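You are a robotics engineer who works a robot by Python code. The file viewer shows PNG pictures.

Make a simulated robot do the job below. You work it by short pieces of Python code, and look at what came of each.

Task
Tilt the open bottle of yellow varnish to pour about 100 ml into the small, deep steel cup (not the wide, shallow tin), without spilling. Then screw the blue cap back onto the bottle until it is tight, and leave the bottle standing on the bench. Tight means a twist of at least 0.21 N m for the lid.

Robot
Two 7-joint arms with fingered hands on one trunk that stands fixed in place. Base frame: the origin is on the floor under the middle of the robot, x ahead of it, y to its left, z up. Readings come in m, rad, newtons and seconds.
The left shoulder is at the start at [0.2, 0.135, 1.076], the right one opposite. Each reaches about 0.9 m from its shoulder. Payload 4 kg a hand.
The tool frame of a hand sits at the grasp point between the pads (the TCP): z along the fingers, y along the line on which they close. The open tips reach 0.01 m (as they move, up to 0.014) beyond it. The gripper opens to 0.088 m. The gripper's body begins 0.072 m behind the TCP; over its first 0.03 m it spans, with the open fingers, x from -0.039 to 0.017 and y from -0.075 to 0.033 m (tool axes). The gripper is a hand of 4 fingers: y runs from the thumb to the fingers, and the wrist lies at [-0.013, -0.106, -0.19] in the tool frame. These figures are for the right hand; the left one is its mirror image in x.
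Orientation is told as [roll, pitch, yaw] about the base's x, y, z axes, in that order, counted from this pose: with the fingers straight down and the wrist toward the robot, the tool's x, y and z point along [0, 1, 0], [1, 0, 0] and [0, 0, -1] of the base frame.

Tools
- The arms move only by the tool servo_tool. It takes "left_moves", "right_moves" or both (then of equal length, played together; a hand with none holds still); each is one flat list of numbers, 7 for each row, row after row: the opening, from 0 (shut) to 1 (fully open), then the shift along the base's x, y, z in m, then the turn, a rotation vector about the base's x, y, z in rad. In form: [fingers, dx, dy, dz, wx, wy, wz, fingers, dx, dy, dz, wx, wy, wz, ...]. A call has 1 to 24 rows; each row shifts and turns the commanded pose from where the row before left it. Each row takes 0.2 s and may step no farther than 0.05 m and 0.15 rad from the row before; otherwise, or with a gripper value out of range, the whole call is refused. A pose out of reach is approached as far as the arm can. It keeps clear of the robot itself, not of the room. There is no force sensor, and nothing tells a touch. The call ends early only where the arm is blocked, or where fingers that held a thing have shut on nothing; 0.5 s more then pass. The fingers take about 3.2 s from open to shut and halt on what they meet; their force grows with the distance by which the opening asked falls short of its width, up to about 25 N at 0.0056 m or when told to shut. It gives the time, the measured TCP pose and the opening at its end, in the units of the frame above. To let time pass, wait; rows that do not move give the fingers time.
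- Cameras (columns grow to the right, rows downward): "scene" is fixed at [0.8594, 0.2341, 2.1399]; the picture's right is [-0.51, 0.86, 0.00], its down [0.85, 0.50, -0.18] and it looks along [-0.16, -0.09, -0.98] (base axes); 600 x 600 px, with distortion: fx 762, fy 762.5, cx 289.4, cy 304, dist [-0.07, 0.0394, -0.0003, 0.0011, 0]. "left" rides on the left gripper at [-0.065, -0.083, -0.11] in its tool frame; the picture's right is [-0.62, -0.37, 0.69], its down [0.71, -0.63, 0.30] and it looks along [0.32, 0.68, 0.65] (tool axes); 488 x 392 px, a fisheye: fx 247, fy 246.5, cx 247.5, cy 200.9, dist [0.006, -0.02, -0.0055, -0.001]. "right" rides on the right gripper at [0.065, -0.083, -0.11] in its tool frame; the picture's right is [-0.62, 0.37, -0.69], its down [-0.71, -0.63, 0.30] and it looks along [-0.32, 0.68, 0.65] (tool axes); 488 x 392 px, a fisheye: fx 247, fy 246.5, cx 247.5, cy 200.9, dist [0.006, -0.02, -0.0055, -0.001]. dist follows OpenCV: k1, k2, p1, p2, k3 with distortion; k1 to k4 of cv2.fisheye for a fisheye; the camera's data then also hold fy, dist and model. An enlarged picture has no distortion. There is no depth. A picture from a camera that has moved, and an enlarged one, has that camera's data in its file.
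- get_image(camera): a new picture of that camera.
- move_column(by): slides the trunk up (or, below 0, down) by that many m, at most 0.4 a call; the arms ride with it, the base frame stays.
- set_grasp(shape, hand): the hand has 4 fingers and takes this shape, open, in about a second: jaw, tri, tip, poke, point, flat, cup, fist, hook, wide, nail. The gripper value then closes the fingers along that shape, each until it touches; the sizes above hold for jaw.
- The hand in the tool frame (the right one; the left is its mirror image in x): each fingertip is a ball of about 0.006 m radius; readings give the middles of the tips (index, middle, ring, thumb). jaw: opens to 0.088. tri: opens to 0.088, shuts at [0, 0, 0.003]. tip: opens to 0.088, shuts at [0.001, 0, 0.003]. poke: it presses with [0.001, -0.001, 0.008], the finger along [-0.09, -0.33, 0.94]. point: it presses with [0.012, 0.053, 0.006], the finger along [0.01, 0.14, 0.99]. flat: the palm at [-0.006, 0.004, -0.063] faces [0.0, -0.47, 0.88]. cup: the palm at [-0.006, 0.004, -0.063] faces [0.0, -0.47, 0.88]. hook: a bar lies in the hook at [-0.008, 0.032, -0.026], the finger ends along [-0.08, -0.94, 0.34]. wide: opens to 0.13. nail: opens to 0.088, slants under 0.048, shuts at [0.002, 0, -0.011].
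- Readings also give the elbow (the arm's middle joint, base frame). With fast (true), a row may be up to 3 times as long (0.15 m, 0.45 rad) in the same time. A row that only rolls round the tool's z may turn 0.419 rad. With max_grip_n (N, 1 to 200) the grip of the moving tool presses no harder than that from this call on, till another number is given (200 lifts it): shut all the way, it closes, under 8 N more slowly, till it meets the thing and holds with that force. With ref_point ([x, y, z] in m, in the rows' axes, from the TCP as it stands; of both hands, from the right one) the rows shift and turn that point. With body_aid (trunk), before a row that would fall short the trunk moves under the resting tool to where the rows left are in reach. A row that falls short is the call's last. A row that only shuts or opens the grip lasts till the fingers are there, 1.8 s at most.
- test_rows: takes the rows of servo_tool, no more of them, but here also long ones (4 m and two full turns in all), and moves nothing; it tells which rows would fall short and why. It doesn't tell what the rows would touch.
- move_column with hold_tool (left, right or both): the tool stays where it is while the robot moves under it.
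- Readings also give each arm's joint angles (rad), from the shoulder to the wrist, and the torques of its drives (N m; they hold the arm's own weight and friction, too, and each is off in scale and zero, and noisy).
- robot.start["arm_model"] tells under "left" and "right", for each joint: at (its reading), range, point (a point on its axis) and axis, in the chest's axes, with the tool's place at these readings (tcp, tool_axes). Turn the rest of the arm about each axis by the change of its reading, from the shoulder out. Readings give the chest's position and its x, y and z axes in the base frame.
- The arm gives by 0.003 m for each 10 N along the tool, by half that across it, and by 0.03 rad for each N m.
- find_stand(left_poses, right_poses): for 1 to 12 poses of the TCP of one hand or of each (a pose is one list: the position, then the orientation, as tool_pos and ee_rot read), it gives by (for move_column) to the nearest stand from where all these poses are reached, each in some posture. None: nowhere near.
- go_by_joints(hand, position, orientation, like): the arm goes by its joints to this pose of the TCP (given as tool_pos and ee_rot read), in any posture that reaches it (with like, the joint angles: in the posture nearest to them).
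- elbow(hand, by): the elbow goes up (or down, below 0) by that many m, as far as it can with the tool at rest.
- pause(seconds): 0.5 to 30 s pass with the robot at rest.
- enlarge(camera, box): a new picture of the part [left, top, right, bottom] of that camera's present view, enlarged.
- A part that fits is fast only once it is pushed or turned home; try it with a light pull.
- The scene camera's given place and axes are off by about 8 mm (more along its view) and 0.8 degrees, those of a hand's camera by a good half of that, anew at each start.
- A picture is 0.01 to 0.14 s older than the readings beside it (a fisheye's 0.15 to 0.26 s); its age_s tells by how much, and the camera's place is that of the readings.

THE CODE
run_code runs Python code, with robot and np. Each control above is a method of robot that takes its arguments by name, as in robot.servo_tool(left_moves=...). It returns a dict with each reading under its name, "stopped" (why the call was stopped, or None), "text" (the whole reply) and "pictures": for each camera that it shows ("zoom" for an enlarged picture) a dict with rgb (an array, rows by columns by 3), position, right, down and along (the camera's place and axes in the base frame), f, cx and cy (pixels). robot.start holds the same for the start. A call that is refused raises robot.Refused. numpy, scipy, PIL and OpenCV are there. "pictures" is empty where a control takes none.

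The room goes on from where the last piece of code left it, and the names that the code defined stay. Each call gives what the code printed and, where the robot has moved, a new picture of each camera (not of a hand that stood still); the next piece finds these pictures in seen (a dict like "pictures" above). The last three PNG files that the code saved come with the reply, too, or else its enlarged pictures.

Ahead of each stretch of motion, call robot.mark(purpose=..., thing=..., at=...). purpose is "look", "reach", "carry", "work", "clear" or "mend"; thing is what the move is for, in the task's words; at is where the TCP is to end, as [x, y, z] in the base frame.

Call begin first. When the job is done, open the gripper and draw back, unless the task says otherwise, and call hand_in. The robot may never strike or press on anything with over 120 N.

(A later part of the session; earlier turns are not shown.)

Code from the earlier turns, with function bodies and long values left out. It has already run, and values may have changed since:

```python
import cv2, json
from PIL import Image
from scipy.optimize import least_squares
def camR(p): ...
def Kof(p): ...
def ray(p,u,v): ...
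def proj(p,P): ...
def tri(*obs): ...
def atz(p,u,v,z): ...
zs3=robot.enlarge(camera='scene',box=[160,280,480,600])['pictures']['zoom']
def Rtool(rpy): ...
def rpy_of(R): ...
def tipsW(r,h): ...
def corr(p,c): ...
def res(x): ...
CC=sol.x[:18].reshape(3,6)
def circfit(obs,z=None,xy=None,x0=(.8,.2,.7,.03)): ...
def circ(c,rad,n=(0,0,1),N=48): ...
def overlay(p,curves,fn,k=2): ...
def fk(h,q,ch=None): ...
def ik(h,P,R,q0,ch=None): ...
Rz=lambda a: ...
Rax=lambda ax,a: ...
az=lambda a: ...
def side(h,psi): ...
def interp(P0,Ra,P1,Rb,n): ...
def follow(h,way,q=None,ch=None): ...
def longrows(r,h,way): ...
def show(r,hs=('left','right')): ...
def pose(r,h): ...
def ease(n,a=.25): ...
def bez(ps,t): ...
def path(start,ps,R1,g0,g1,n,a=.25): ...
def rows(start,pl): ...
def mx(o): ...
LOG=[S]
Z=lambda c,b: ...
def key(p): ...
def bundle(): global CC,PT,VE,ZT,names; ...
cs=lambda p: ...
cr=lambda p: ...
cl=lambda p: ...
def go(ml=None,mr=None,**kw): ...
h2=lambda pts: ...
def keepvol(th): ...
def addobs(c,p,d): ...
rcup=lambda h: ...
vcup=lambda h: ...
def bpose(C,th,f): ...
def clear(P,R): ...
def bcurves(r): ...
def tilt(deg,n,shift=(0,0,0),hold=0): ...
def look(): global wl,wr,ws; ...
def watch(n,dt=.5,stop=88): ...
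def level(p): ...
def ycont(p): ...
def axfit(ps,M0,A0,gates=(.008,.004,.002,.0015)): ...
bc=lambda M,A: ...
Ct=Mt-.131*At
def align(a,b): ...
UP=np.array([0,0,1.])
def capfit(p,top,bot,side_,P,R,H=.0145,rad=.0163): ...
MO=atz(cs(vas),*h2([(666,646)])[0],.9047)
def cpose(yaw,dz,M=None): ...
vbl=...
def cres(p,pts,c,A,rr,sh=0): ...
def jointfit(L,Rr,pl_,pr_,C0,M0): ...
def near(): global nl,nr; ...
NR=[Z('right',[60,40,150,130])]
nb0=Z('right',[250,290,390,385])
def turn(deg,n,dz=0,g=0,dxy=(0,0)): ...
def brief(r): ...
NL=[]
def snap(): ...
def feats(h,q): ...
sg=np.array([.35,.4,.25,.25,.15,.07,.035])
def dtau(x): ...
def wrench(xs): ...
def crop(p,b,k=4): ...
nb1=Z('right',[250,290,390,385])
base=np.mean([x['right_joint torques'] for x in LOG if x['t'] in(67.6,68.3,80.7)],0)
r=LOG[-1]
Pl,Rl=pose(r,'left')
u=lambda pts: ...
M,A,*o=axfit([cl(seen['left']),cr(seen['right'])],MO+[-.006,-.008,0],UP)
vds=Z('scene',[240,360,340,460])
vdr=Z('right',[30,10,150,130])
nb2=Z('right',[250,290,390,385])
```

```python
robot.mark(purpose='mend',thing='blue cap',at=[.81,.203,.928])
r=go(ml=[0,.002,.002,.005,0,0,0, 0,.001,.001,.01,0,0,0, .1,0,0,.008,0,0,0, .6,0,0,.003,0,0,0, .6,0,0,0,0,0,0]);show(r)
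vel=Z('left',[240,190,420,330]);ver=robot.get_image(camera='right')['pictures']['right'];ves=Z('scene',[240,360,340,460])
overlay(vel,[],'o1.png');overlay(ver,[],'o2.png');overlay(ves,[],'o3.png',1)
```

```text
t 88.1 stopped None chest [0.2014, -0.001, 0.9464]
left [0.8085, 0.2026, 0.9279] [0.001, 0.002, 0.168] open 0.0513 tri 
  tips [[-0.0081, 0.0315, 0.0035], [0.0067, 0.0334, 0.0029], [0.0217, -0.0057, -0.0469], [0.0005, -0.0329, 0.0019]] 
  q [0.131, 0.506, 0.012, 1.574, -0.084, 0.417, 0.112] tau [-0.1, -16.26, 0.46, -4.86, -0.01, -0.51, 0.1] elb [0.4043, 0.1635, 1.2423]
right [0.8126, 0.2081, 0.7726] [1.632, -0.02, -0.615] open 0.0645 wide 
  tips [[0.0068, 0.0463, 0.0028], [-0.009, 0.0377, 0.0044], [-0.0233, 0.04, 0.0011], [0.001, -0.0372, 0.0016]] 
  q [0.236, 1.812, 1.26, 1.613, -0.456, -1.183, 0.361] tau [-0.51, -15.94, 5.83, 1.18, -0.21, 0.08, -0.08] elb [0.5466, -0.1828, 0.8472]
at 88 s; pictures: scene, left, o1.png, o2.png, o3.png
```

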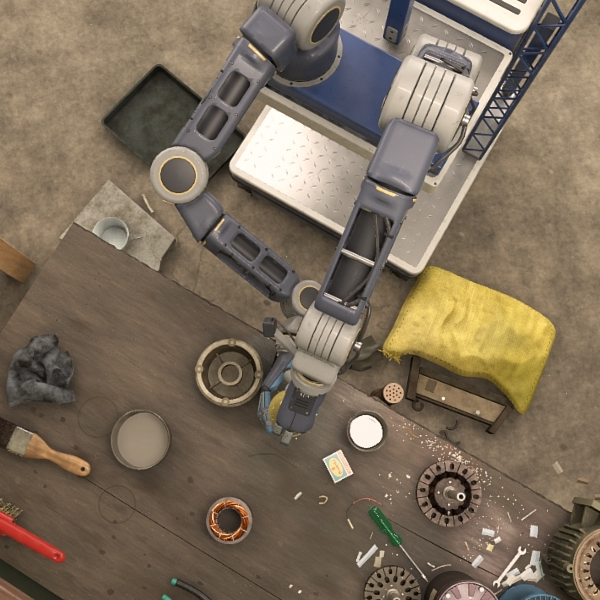

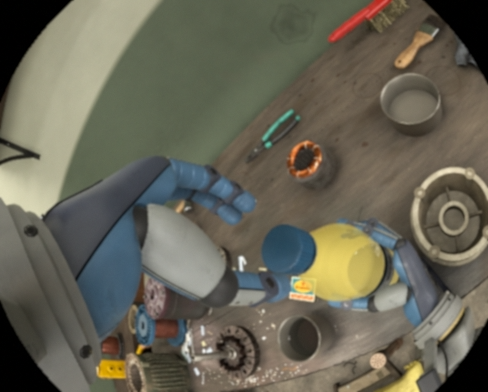

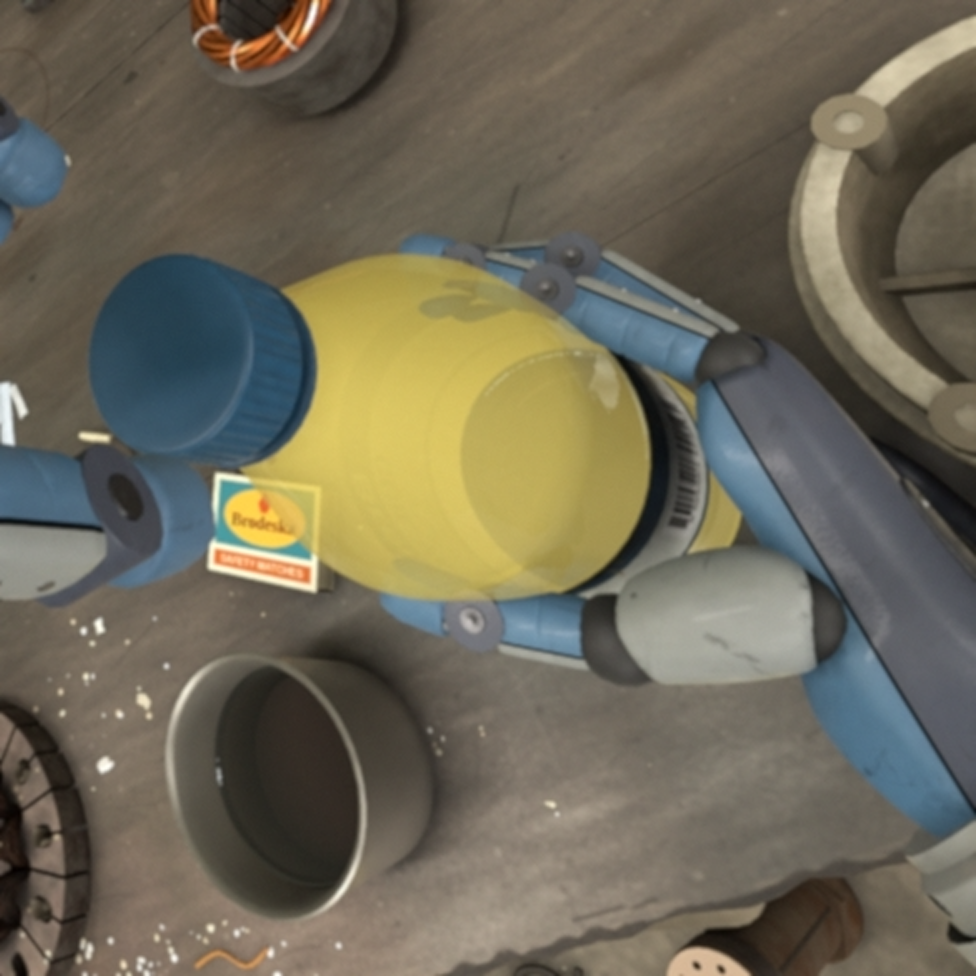

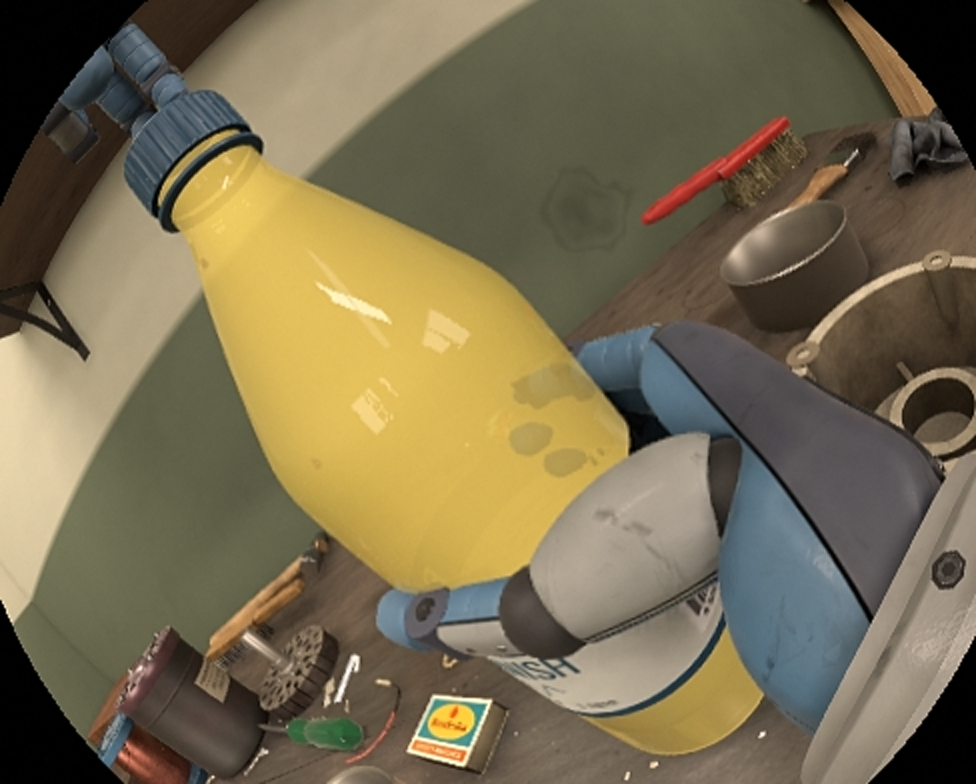

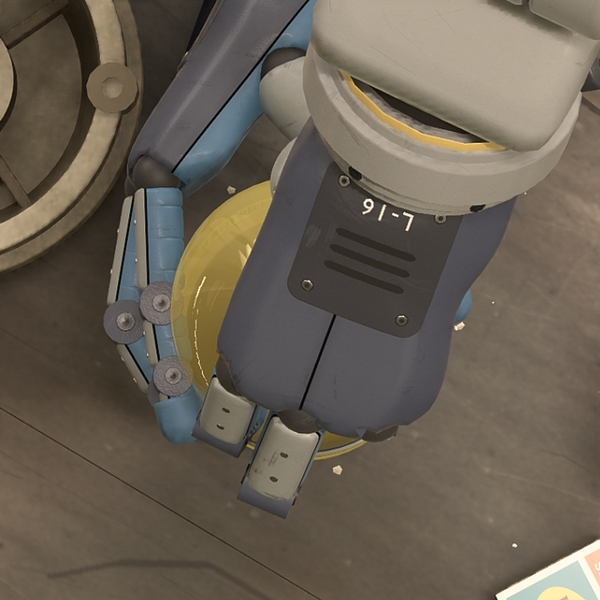

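```python
from scipy import ndimage as ndi
NR.append(Z('right',[60,40,150,130]))
def band(p):
    im=p['rgb'].astype(np.float32);y=cv2.GaussianBlur(im[...,0]-im[...,2],(0,0),.7);y=cv2.resize(y,None,fx=4,fy=4,interpolation=cv2.INTER_CUBIC)
    lab,n=ndi.label(y>62);sz=ndi.sum(y>62,lab,range(1,n+1));o=np.argsort(-sz)+1;big,bd=lab==o[0],lab==o[1]
    c=np.array(ndi.center_of_mass(bd))[::-1];ax=np.array([.655,.756]);pp=np.array([.756,-.655]);ws=[]
    for s in range(-160,161,20):
        t=np.arange(-120,260,.25);pt=c+s*pp+t[:,None]*ax;v=ndi.map_coordinates(y,[pt[:,1],pt[:,0]],order=1)>45
        e=t[1:][v[1:]!=v[:-1]];ws.append([e[1]-e[0],e[2]-e[1]] if len(e)>=3 else [np.nan]*2)
    return np.nanmean(ws,0)/4,c/4
for nm,p in zip(['0','105','210','open','+70','+85','slip','now'],NR):print(nm,*band(p))
for x in LOG[-6:]:print(x['t'],x['right_tool_pos'],x['left_fingertips'],x['left_joint angles'])
Image.fromarray(np.vstack([np.hstack([crop(p,(100,120,400,400),2) for p in ps]) for ps in((NR[3],NR[4]),(NR[5],NR[7]))])).save('o1.png')
```

```text
0 [51.6875 27.6562] [260.9858 278.5564]
105 [35.25  28.261] [268.5186 284.9112]
210 [25.5625 28.3162] [271.4399 287.1196]
open [25.2684 28.3566] [272.4508 287.4174]
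+70 [20.7684 28.0368] [278.1296 286.5985]
+85 [19.9301 28.1949] [277.4987 287.0949]
slip [24.6581 30.886 ] [279.6049 235.9515]
now [20.5735 28.6728] [271.0839 281.7641]
76.2 [0.8119, 0.209, 0.7731] [[-0.0075, 0.018, 0.0025], [0.0072, 0.0177, 0.0033], [0.0207, -0.0031, -0.0554], [-0.0004, -0.0198, 0.0016]] [0.466, 1.168, 0.845, 0.565, -0.101, 1.712, -1.749]
80.7 [0.8123, 0.2089, 0.7731] [[-0.0069, 0.0297, 0.0027], [0.0062, 0.0298, 0.0037], [0.0215, -0.0072, -0.0458], [0.0003, -0.0295, 0.0038]] [-0.38, 1.04, -0.836, 0.894, 0.051, 1.524, 1.74]
84.4 [0.8117, 0.208, 0.7729] [[-0.0081, 0.0194, 0.0038], [0.0094, 0.016, 0.0035], [0.0203, -0.0044, -0.0544], [-0.006, -0.0198, 0.0022]] [-0.358, 0.623, -0.548, 1.566, -0.173, 0.506, 0.812]
85.5 [0.8131, 0.2076, 0.7722] [[-0.007, 0.0192, 0.0044], [0.0089, 0.0151, 0.003], [0.0203, -0.0044, -0.0544], [-0.0019, -0.0193, 0.0028]] [-0.185, 0.559, -0.347, 1.616, -0.157, 0.386, 0.525]
86.6 [0.8106, 0.208, 0.7742] [[-0.0038, 0.0024, 0.0012], [0.0073, 0.0092, 0.0031], [0.0203, -0.0044, -0.0544], [0.0048, 0.0057, -0.0056]] [0.12, 0.532, 0.0, 1.62, -0.091, 0.342, 0.124]
88.1 [0.8126, 0.2081, 0.7726] [[-0.0081, 0.0315, 0.0035], [0.0067, 0.0334, 0.0029], [0.0217, -0.0057, -0.0469], [0.0005, -0.0329, 0.0019]] [0.131, 0.506, 0.012, 1.574, -0.084, 0.417, 0.112]
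at 88 s; pictures: o1.png
```

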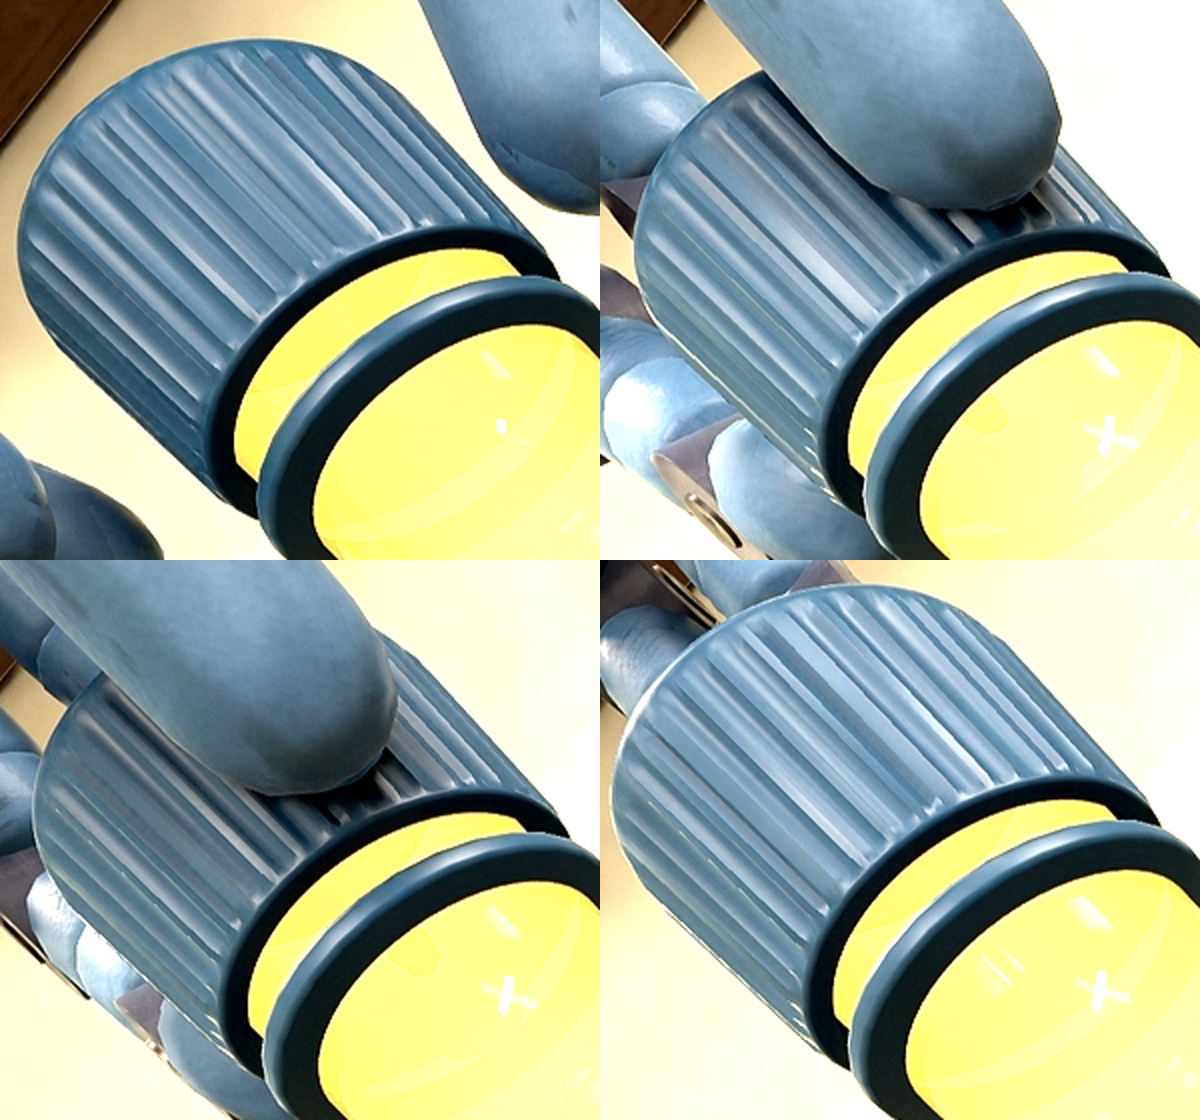

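```python
r=LOG[-1];Pl,Rl=pose(r,'left')
t_now=h2([(90,365),(105,305),(140,265),(182,254),(110,430),(160,455),(250,360),(238,295),(215,428)]);b_now=h2([(303,365),(292,315),(290,420),(250,458)])
def capfit0(p,top,bot,P,R):
    def f(x):
        C=P+R@x;A=R[:,2];e=[]
        for pts,h,rr in((top,0,.0162),(bot,.0155,.0165)):
            for u,v in pts:
                o,d=ray(p,u,v);c=C+h*A;X=o+d*((c-o)@A)/(d@A);e.append(np.linalg.norm(X-c)-rr)
        return e
    o=least_squares(f,[0,0,0.],x_scale=.001);return o.x,np.abs(o.fun).max()
print('now',capfit0(corr(vel,CC[2]),t_now,b_now,Pl,Rl))
rb=[x for x in LOG if x['t']==67.6][0]
print('first grip',capfit0(corr(vbl,CC[2]),h2([(107,470),(120,375),(165,285),(240,225),(310,209),(365,221),(118,545),(400,290),(420,380),(405,480)]),h2([(500,286),(540,345),(560,430),(550,520),(518,592)]),*pose(rb,'left')))
near()
```

```text
now (array([-0.002 , -0.003 ,  0.0185]), np.float64(0.0003272054922722929))
first grip (array([ 0.0016,  0.003 , -0.0057]), np.float64(0.0008163902934217315))
at 88 s; pictures: o1.png, o2.png
```

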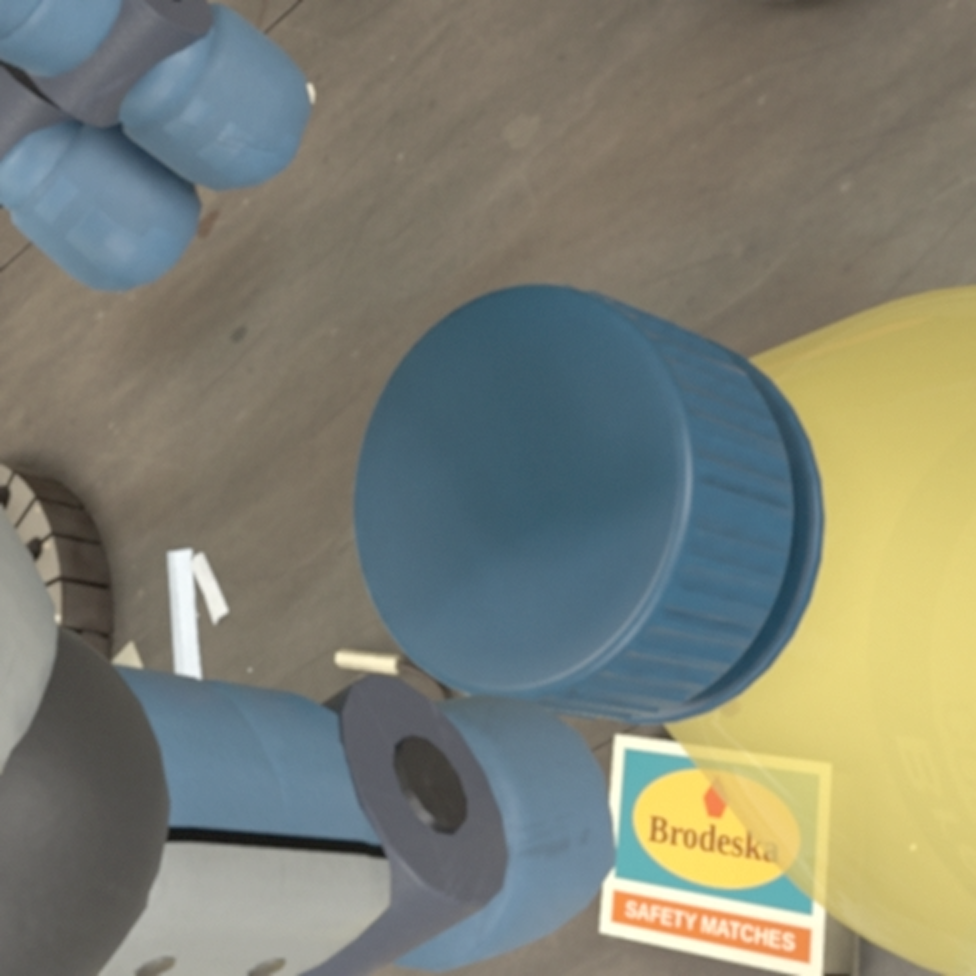

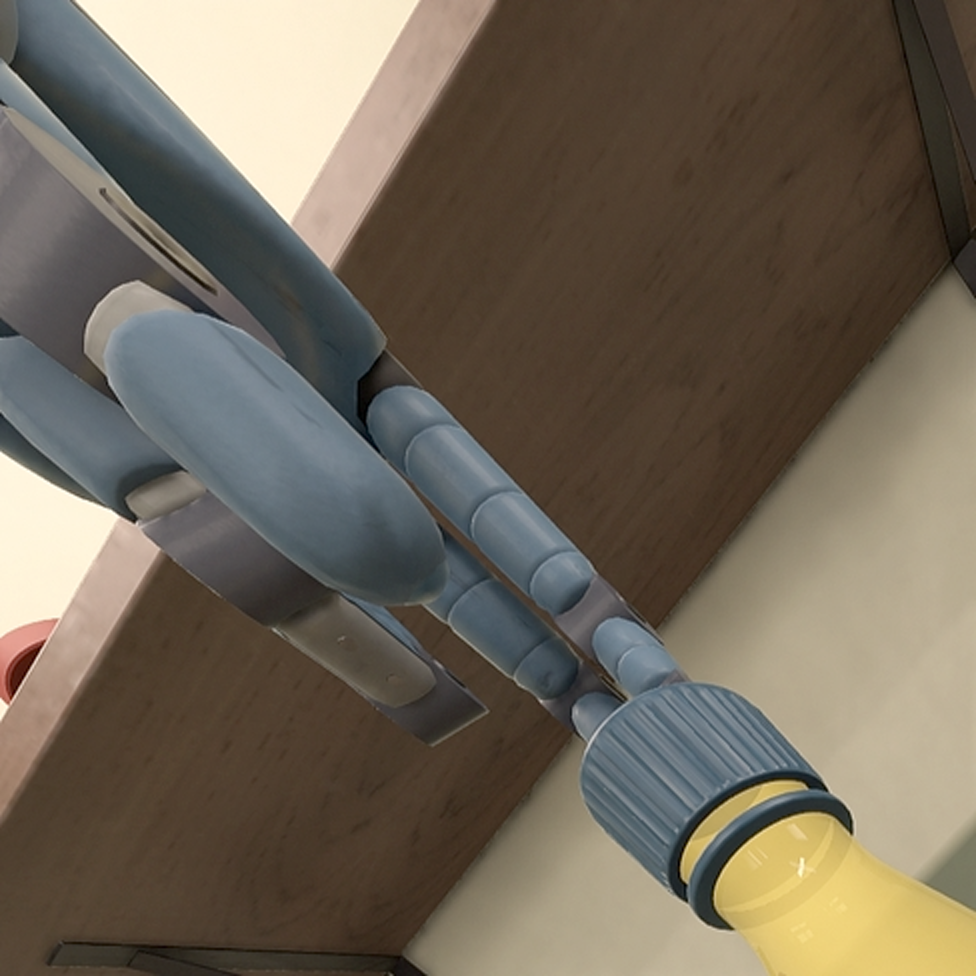

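```python
robot.mark(purpose='mend',thing='blue cap',at=[.806,.198,.900])
ml=[]
for k,kx in((.15,.4),(.35,.4),(.35,.2),(.15,0)):ml+=[.55,-.0025*kx,-.0047*kx,-.0279*k,0,0,0]
r=go(ml=ml);brief(r);near();rfree=r
```

```text
t 89.2 None yaw 9.6 [0.8055, 0.1976, 0.8991] tipx [-0.0072  0.0065 -0.0001] open 0.0475 tauL [-0.27, -16.86, 0.23, -4.69, 0.01, -0.5, 0.08] tauR [-0.73, -16.45, 6.19, 1.39, -0.3, 0.03, -0.02] Rrot [1.632, -0.02, -0.615]
at 89 s; pictures: scene, left, o1.png, o2.png
```

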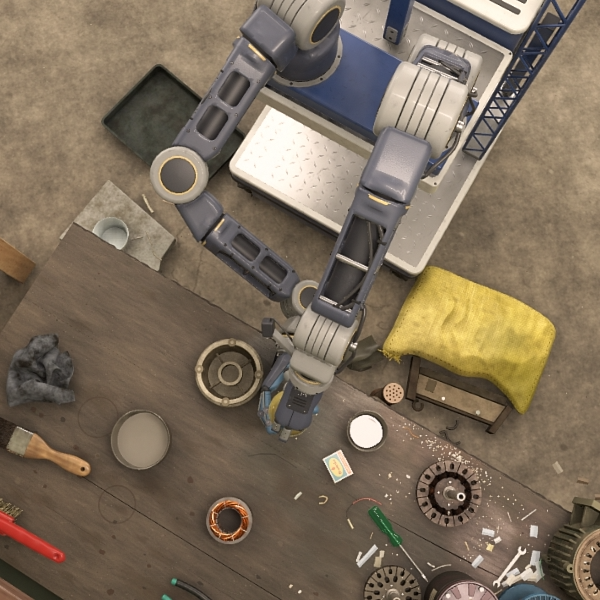

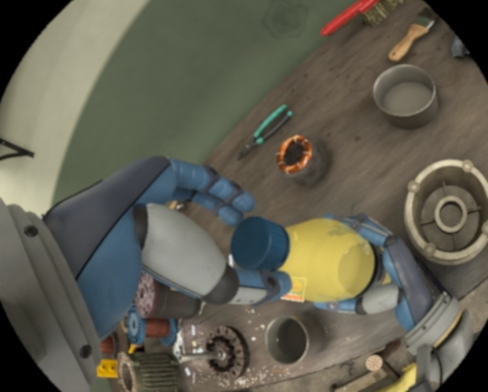

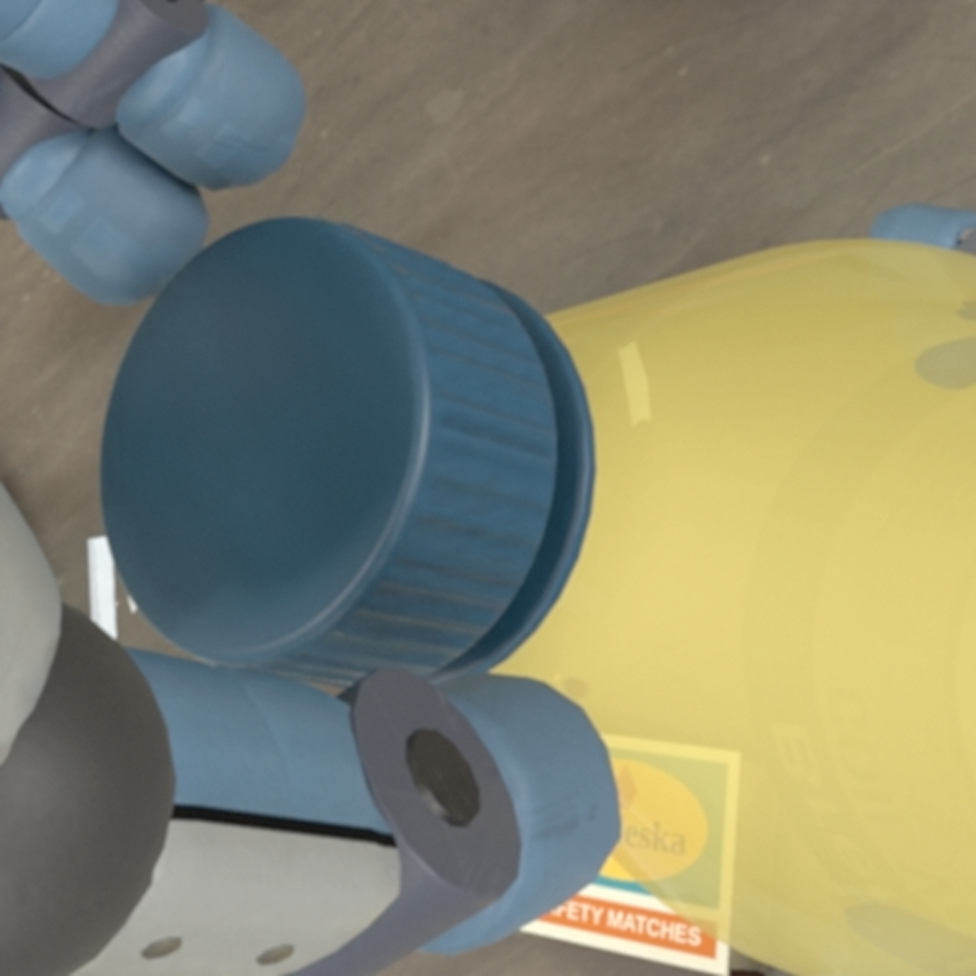

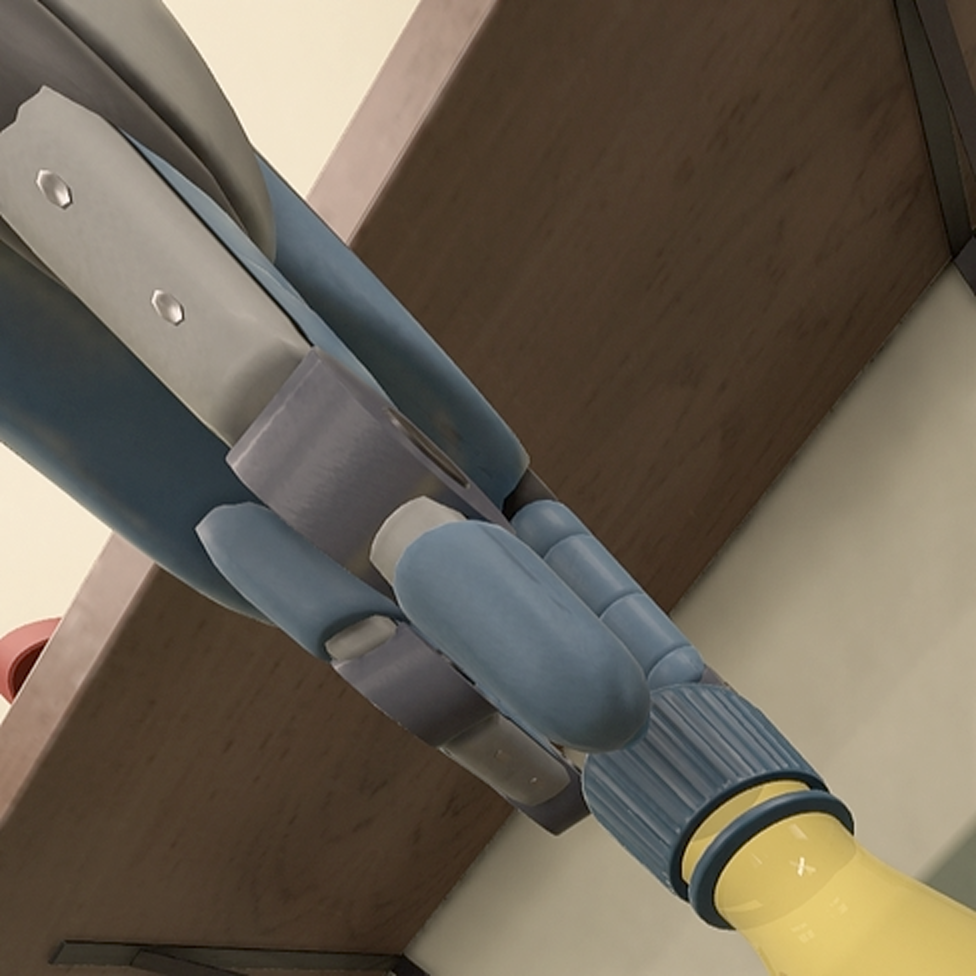

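```python
robot.mark(purpose='work',thing='tighten the blue cap',at=[.806,.197,.899])
NR.append(Z('right',[60,40,150,130]));print(band(NR[-1]))
r=go(ml=[0,0,0,0,0,0,0]);brief(r);print(dtau(r).round(2),wrench([r])[0].round(2));snap();print(band(NR[-1]))
r=go(ml=turn(-18,3,dxy=(0,-.0015)));brief(r);print(dtau(r).round(2),wrench([r])[0].round(2));snap();print(band(NR[-1]),r['left_fingertips'])
```

```text
(array([20.3088, 28.6176]), array([272.125 , 281.9137]))
t 90.9 None yaw 9.6 [0.8055, 0.1976, 0.8994] tipx [-0.0067  0.0066 -0.0006] open 0.0247 tauL [-0.03, -16.92, 0.35, -4.74, -0.06, -0.44, 0.08] tauR [-0.26, -16.32, 6.15, 1.01, -0.42, -0.22, -0.01] Rrot [1.632, -0.02, -0.615]
[-0.03 -0.69 -0.01 -0.24 -0.11  0.27 -0.  ] [-2.11 -0.19  1.72  0.01  0.02  0.01]
(array([20.375 , 28.5184]), array([271.9992, 282.846 ]))
t 92.0 None yaw -7.9 [0.8055, 0.1964, 0.8996] tipx [-0.0067  0.0101 -0.0058] open 0.0224 tauL [-0.76, -16.24, 2.38, -4.24, 0.25, -0.2, -0.12] tauR [-2.13, -15.69, 6.07, 1.22, -0.41, 0.6, -0.02] Rrot [1.63, -0.021, -0.623]
[-0.76  0.09  0.6   0.15  0.1   0.45 -0.21] [-1.88 -0.87  0.68 -0.01  0.02 -0.29]
(array([20.3199, 28.5588]), array([275.2276, 280.4275])) [[-0.0067, 0.0184, 0.003], [0.0101, 0.0166, 0.0036], [0.0209, -0.0041, -0.0545], [-0.0058, -0.0186, 0.0022]]
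at 92 s; pictures: scene, left, o1.png, o2.png
```

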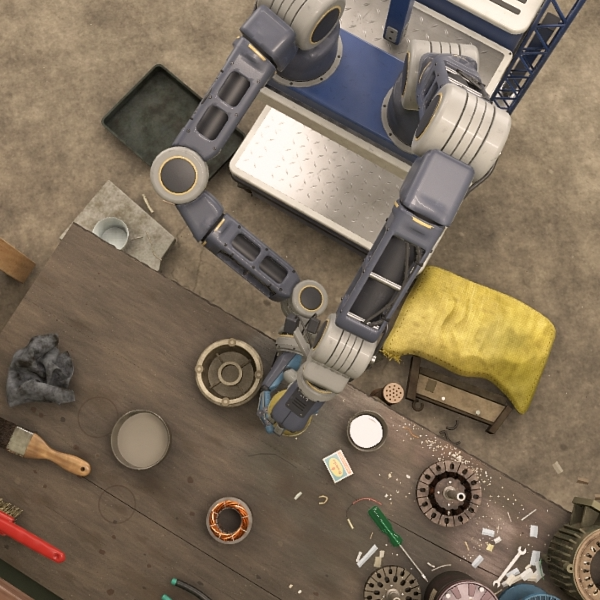

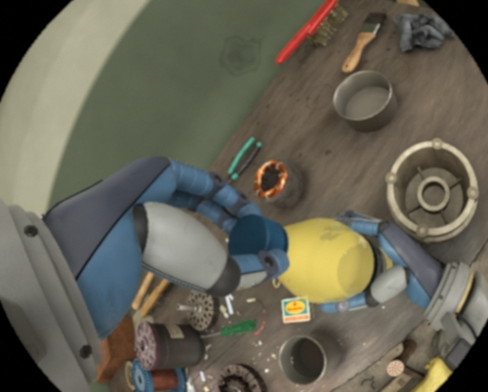

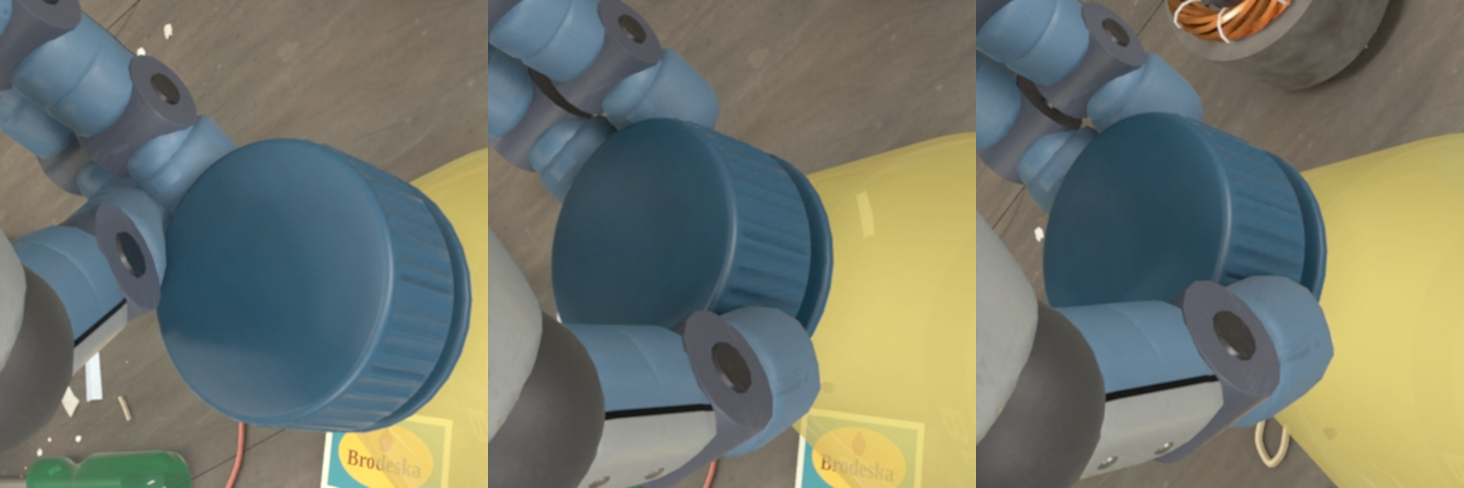

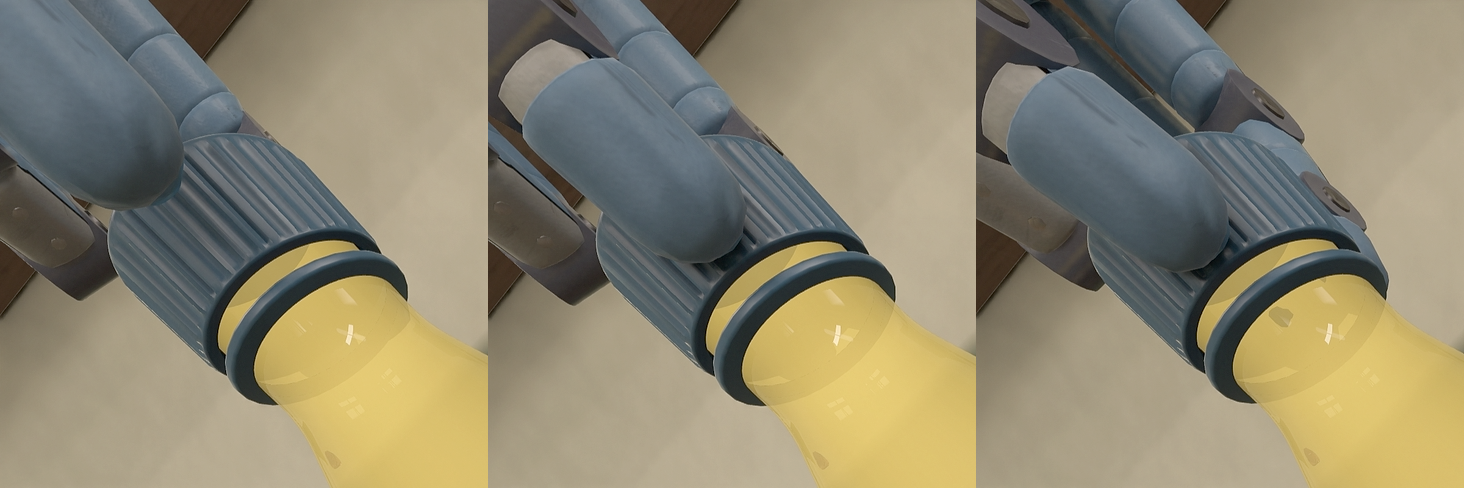

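```python
r=go(ml=turn(-8,2));brief(r);print(dtau(r).round(2),wrench([r])[0].round(2));snap();print(band(NR[-1]),r['left_fingertips'])
Image.fromarray(np.hstack([crop(p,(220,140,400,320),3) for p in NR[-3:]])).save('o3.png')
```

```text
t 92.8 None yaw -15.5 [0.8068, 0.1983, 0.8999] tipx [-0.0068  0.0101 -0.0058] open 0.0224 tauL [-1.3, -15.13, 2.86, -2.99, 0.1, -0.09, -0.24] tauR [-2.13, -15.19, 6.02, 1.72, -0.44, 0.72, 0.06] Rrot [1.63, -0.021, -0.625]
[-1.3   1.34  0.51  1.26 -0.07  0.47 -0.32] [-0.37 -1.28 -2.37 -0.    0.   -0.42]
(array([20.    , 28.5294]), array([278.52  , 279.6762])) [[-0.0068, 0.0188, 0.0023], [0.0101, 0.0166, 0.0036], [0.0211, -0.0033, -0.0553], [-0.0058, -0.0186, 0.0022]]
at 93 s; pictures: scene, left, o1.png, o2.png, o3.png
```

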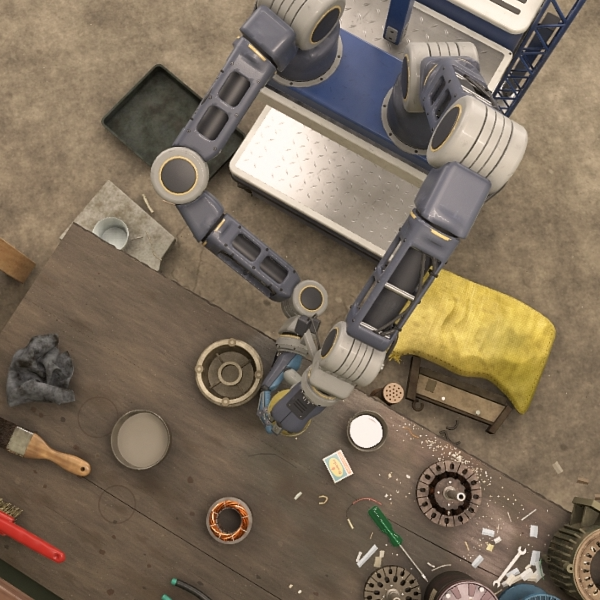

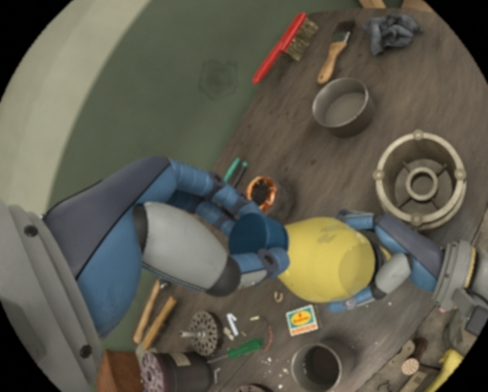

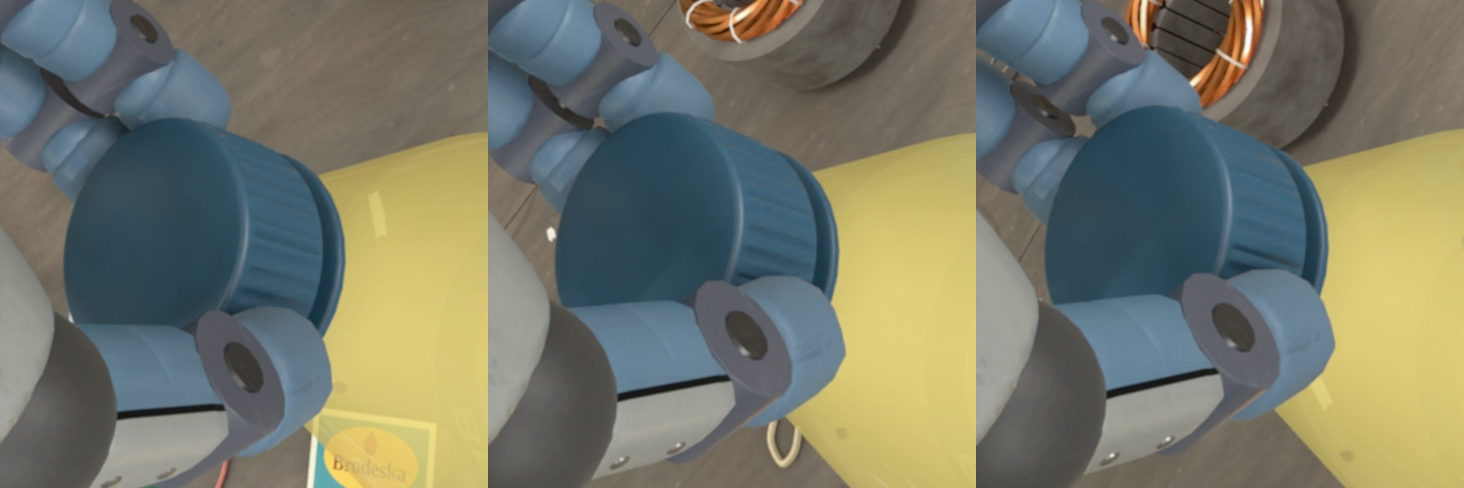

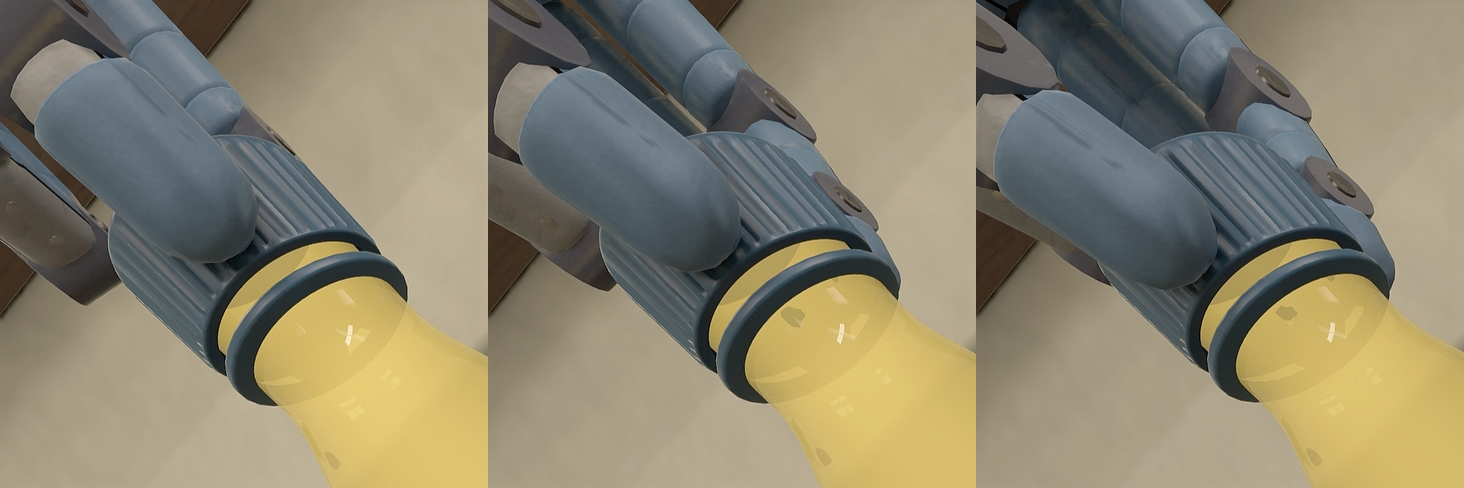

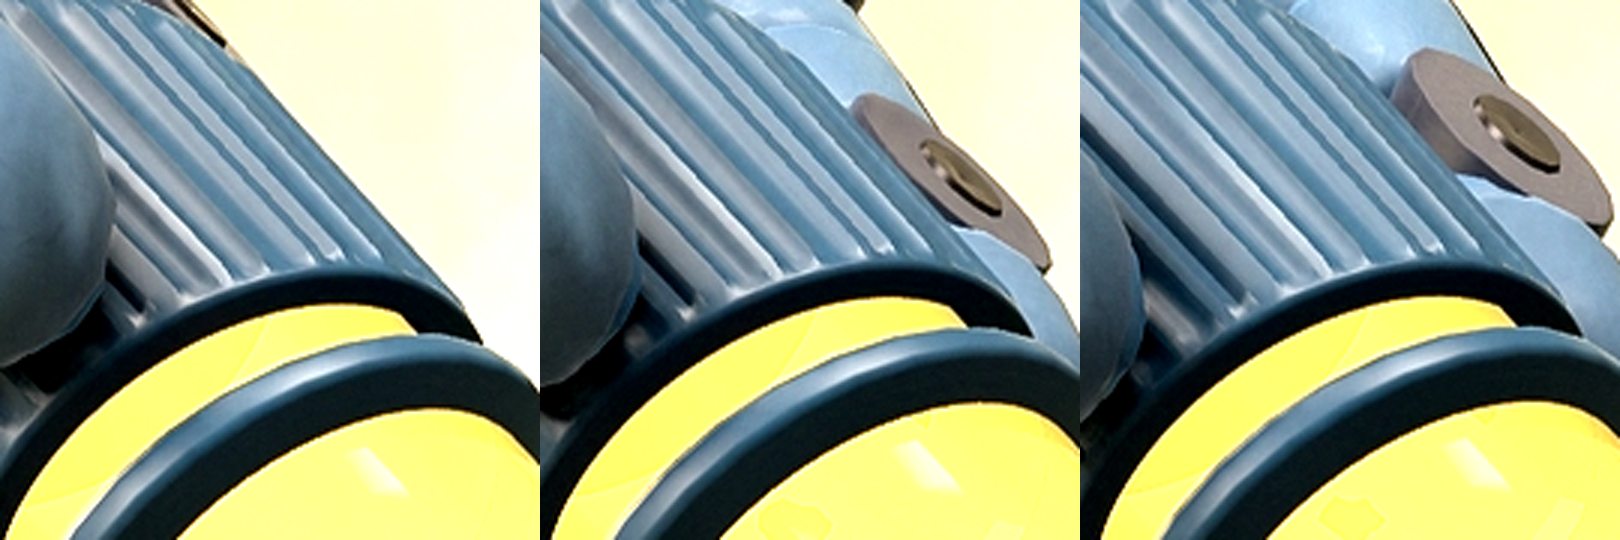

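```python
r=LOG[-1];Pl,Rl=pose(r,'left')
pl=path((Pl,Rl),[Pl+[0,0,.09],[.76,.25,.99],[.63,.36,.98]],Rl,.7,1,11)
ml=[.7,0,0,0,0,0,0]+rows((Pl,Rl),pl);mr=[0,0,0,0,0,0,0]*5+[.9,0,0,0,0,0,0]*7;print(mx(ml))
t_=robot.test_rows(left_moves=ml,right_moves=mr)['text'];print(t_)
if t_.startswith('every'):
    robot.mark(purpose='clear',thing='blue cap',at=[.63,.36,.98])
    r=go(ml,mr);show(r)
    a=Z('scene',[225,335,405,485]);b=Z('left',[260,20,400,200])
```

```text
(12, np.float64(0.0469), np.float64(0.0))
every row is in reach
left fingertips at the last pose, as now bent (base frame): [[0.645, 0.346, 0.977], [0.648, 0.363, 0.977], [0.632, 0.38, 1.035], [0.609, 0.358, 0.978]]
right fingertips at the last pose, as now bent (base frame): [[0.851, 0.185, 0.778], [0.846, 0.191, 0.763], [0.846, 0.187, 0.75], [0.782, 0.232, 0.773]]
t 96.4 stopped None chest [0.2013, -0.0008, 0.9464]
left [0.6285, 0.359, 0.9799] [-0.004, -0.006, -0.281] open 0.0867 tri 
  tips [[-0.006, 0.048, 0.0035], [0.0073, 0.0497, 0.0034], [0.0205, -0.0062, -0.0471], [0.0002, -0.0502, 0.0]] 
  q [1.358, 0.33, 0.836, 1.819, 0.394, 0.7, -1.136] tau [-0.61, -10.69, 1.6, -4.6, 0.39, -0.15, 0.13] elb [0.2547, 0.2665, 1.2802]
right [0.8127, 0.2098, 0.7716] [1.632, -0.017, -0.614] open 0.1199 wide 
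  tips [[0.0057, 0.0637, -0.0079], [-0.0088, 0.0637, -0.0053], [-0.0227, 0.065, -0.0088], [0.0, -0.0649, -0.0083]] 
  q [0.236, 1.813, 1.258, 1.614, -0.459, -1.185, 0.365] tau [-0.2, -17.5, 7.03, 0.72, -0.66, -0.24, -0.03] elb [0.5463, -0.1802, 0.8449]
at 96 s; pictures: scene, right, left, 218_zoom.png, 219_zoom.png
```

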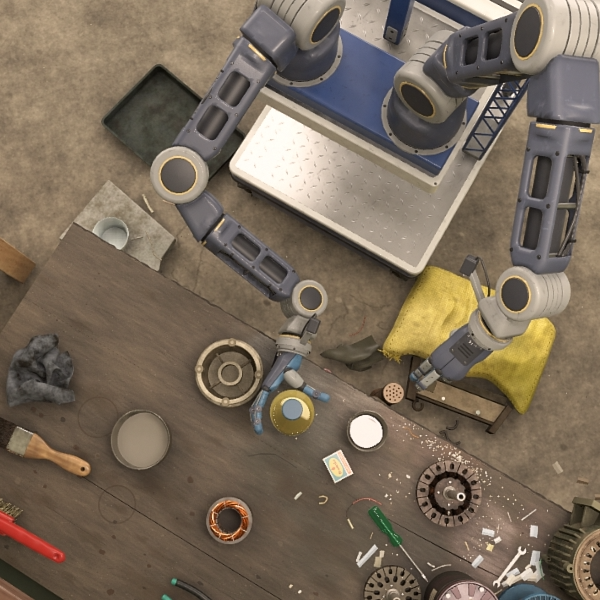

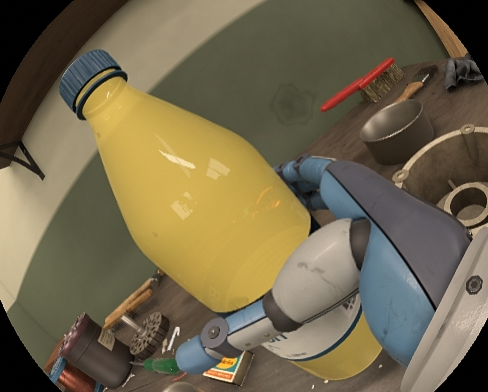

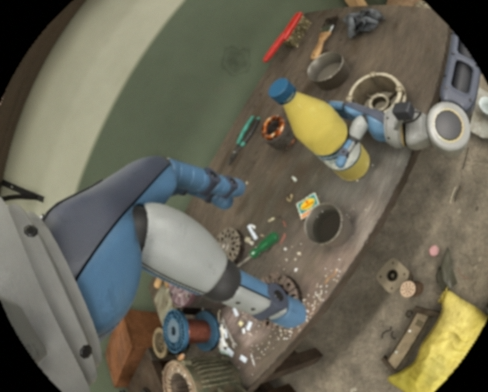

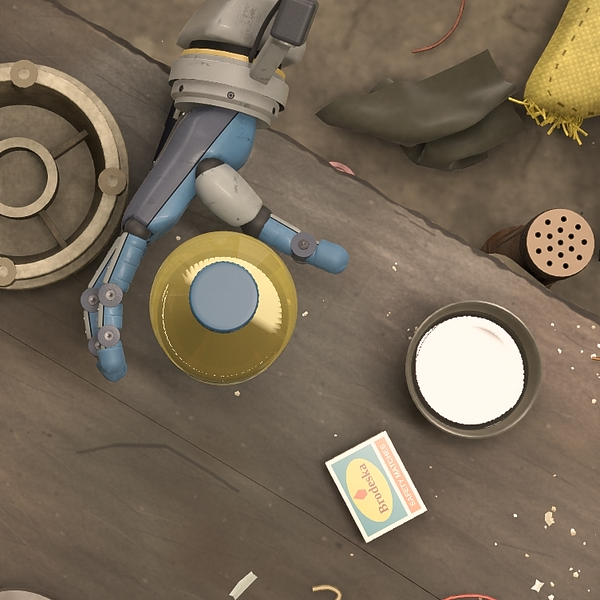

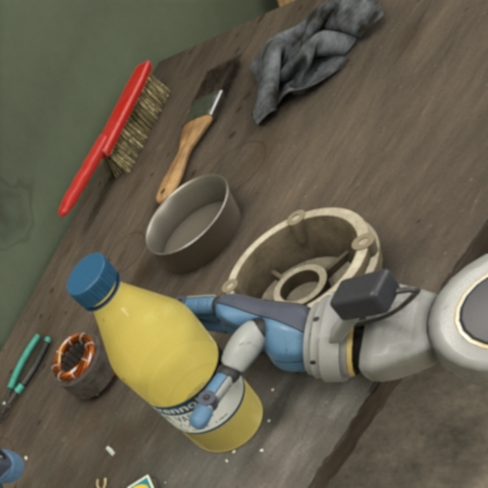

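```python
r=LOG[-1];P,R=pose(r,'right');E=P-.17*az(58)+[0,0,.07]
pr=path((P,R),[P-.08*az(55)+[0,0,.02],E],R,.9,.9,8);mr=rows((P,R),pr)
t_=robot.test_rows(right_moves=mr)['text'];print(t_,mx(mr))
if t_.startswith('every'):
    robot.mark(purpose='clear',thing='bottle of yellow varnish',at=[float(v) for v in E])
    r=go(mr=mr);show(r,['right'])
a=Z('scene',[160,280,480,600]);Image.fromarray(np.hstack([zs3['rgb'],a['rgb']])).save('o1.png')
b=Z('left',[240,70,420,250]);overlay(b,[],'o2.png')
```

```text
every row is in reach
right fingertips at the last pose, as now bent (base frame): [[0.769, 0.021, 0.847], [0.772, 0.025, 0.834], [0.771, 0.021, 0.819], [0.664, 0.096, 0.84]] (8, np.float64(0.0324), np.float64(0.0))
t 98.5 stopped None chest [0.2012, -0.001, 0.9462]
right [0.7216, 0.0667, 0.8427] [1.63, -0.017, -0.616] open 0.1199 wide 
  tips [[0.0057, 0.0637, -0.0079], [-0.0088, 0.0637, -0.0053], [-0.0227, 0.065, -0.0088], [0.0, -0.0649, -0.0083]] 
  q [0.695, 1.656, 1.204, 2.238, -0.428, -1.307, 0.276] tau [-0.44, -13.81, 6.65, 1.3, -0.87, -0.22, 0.04] elb [0.4968, -0.3356, 0.9014]
at 98 s; pictures: scene, right, o1.png, o2.png
```

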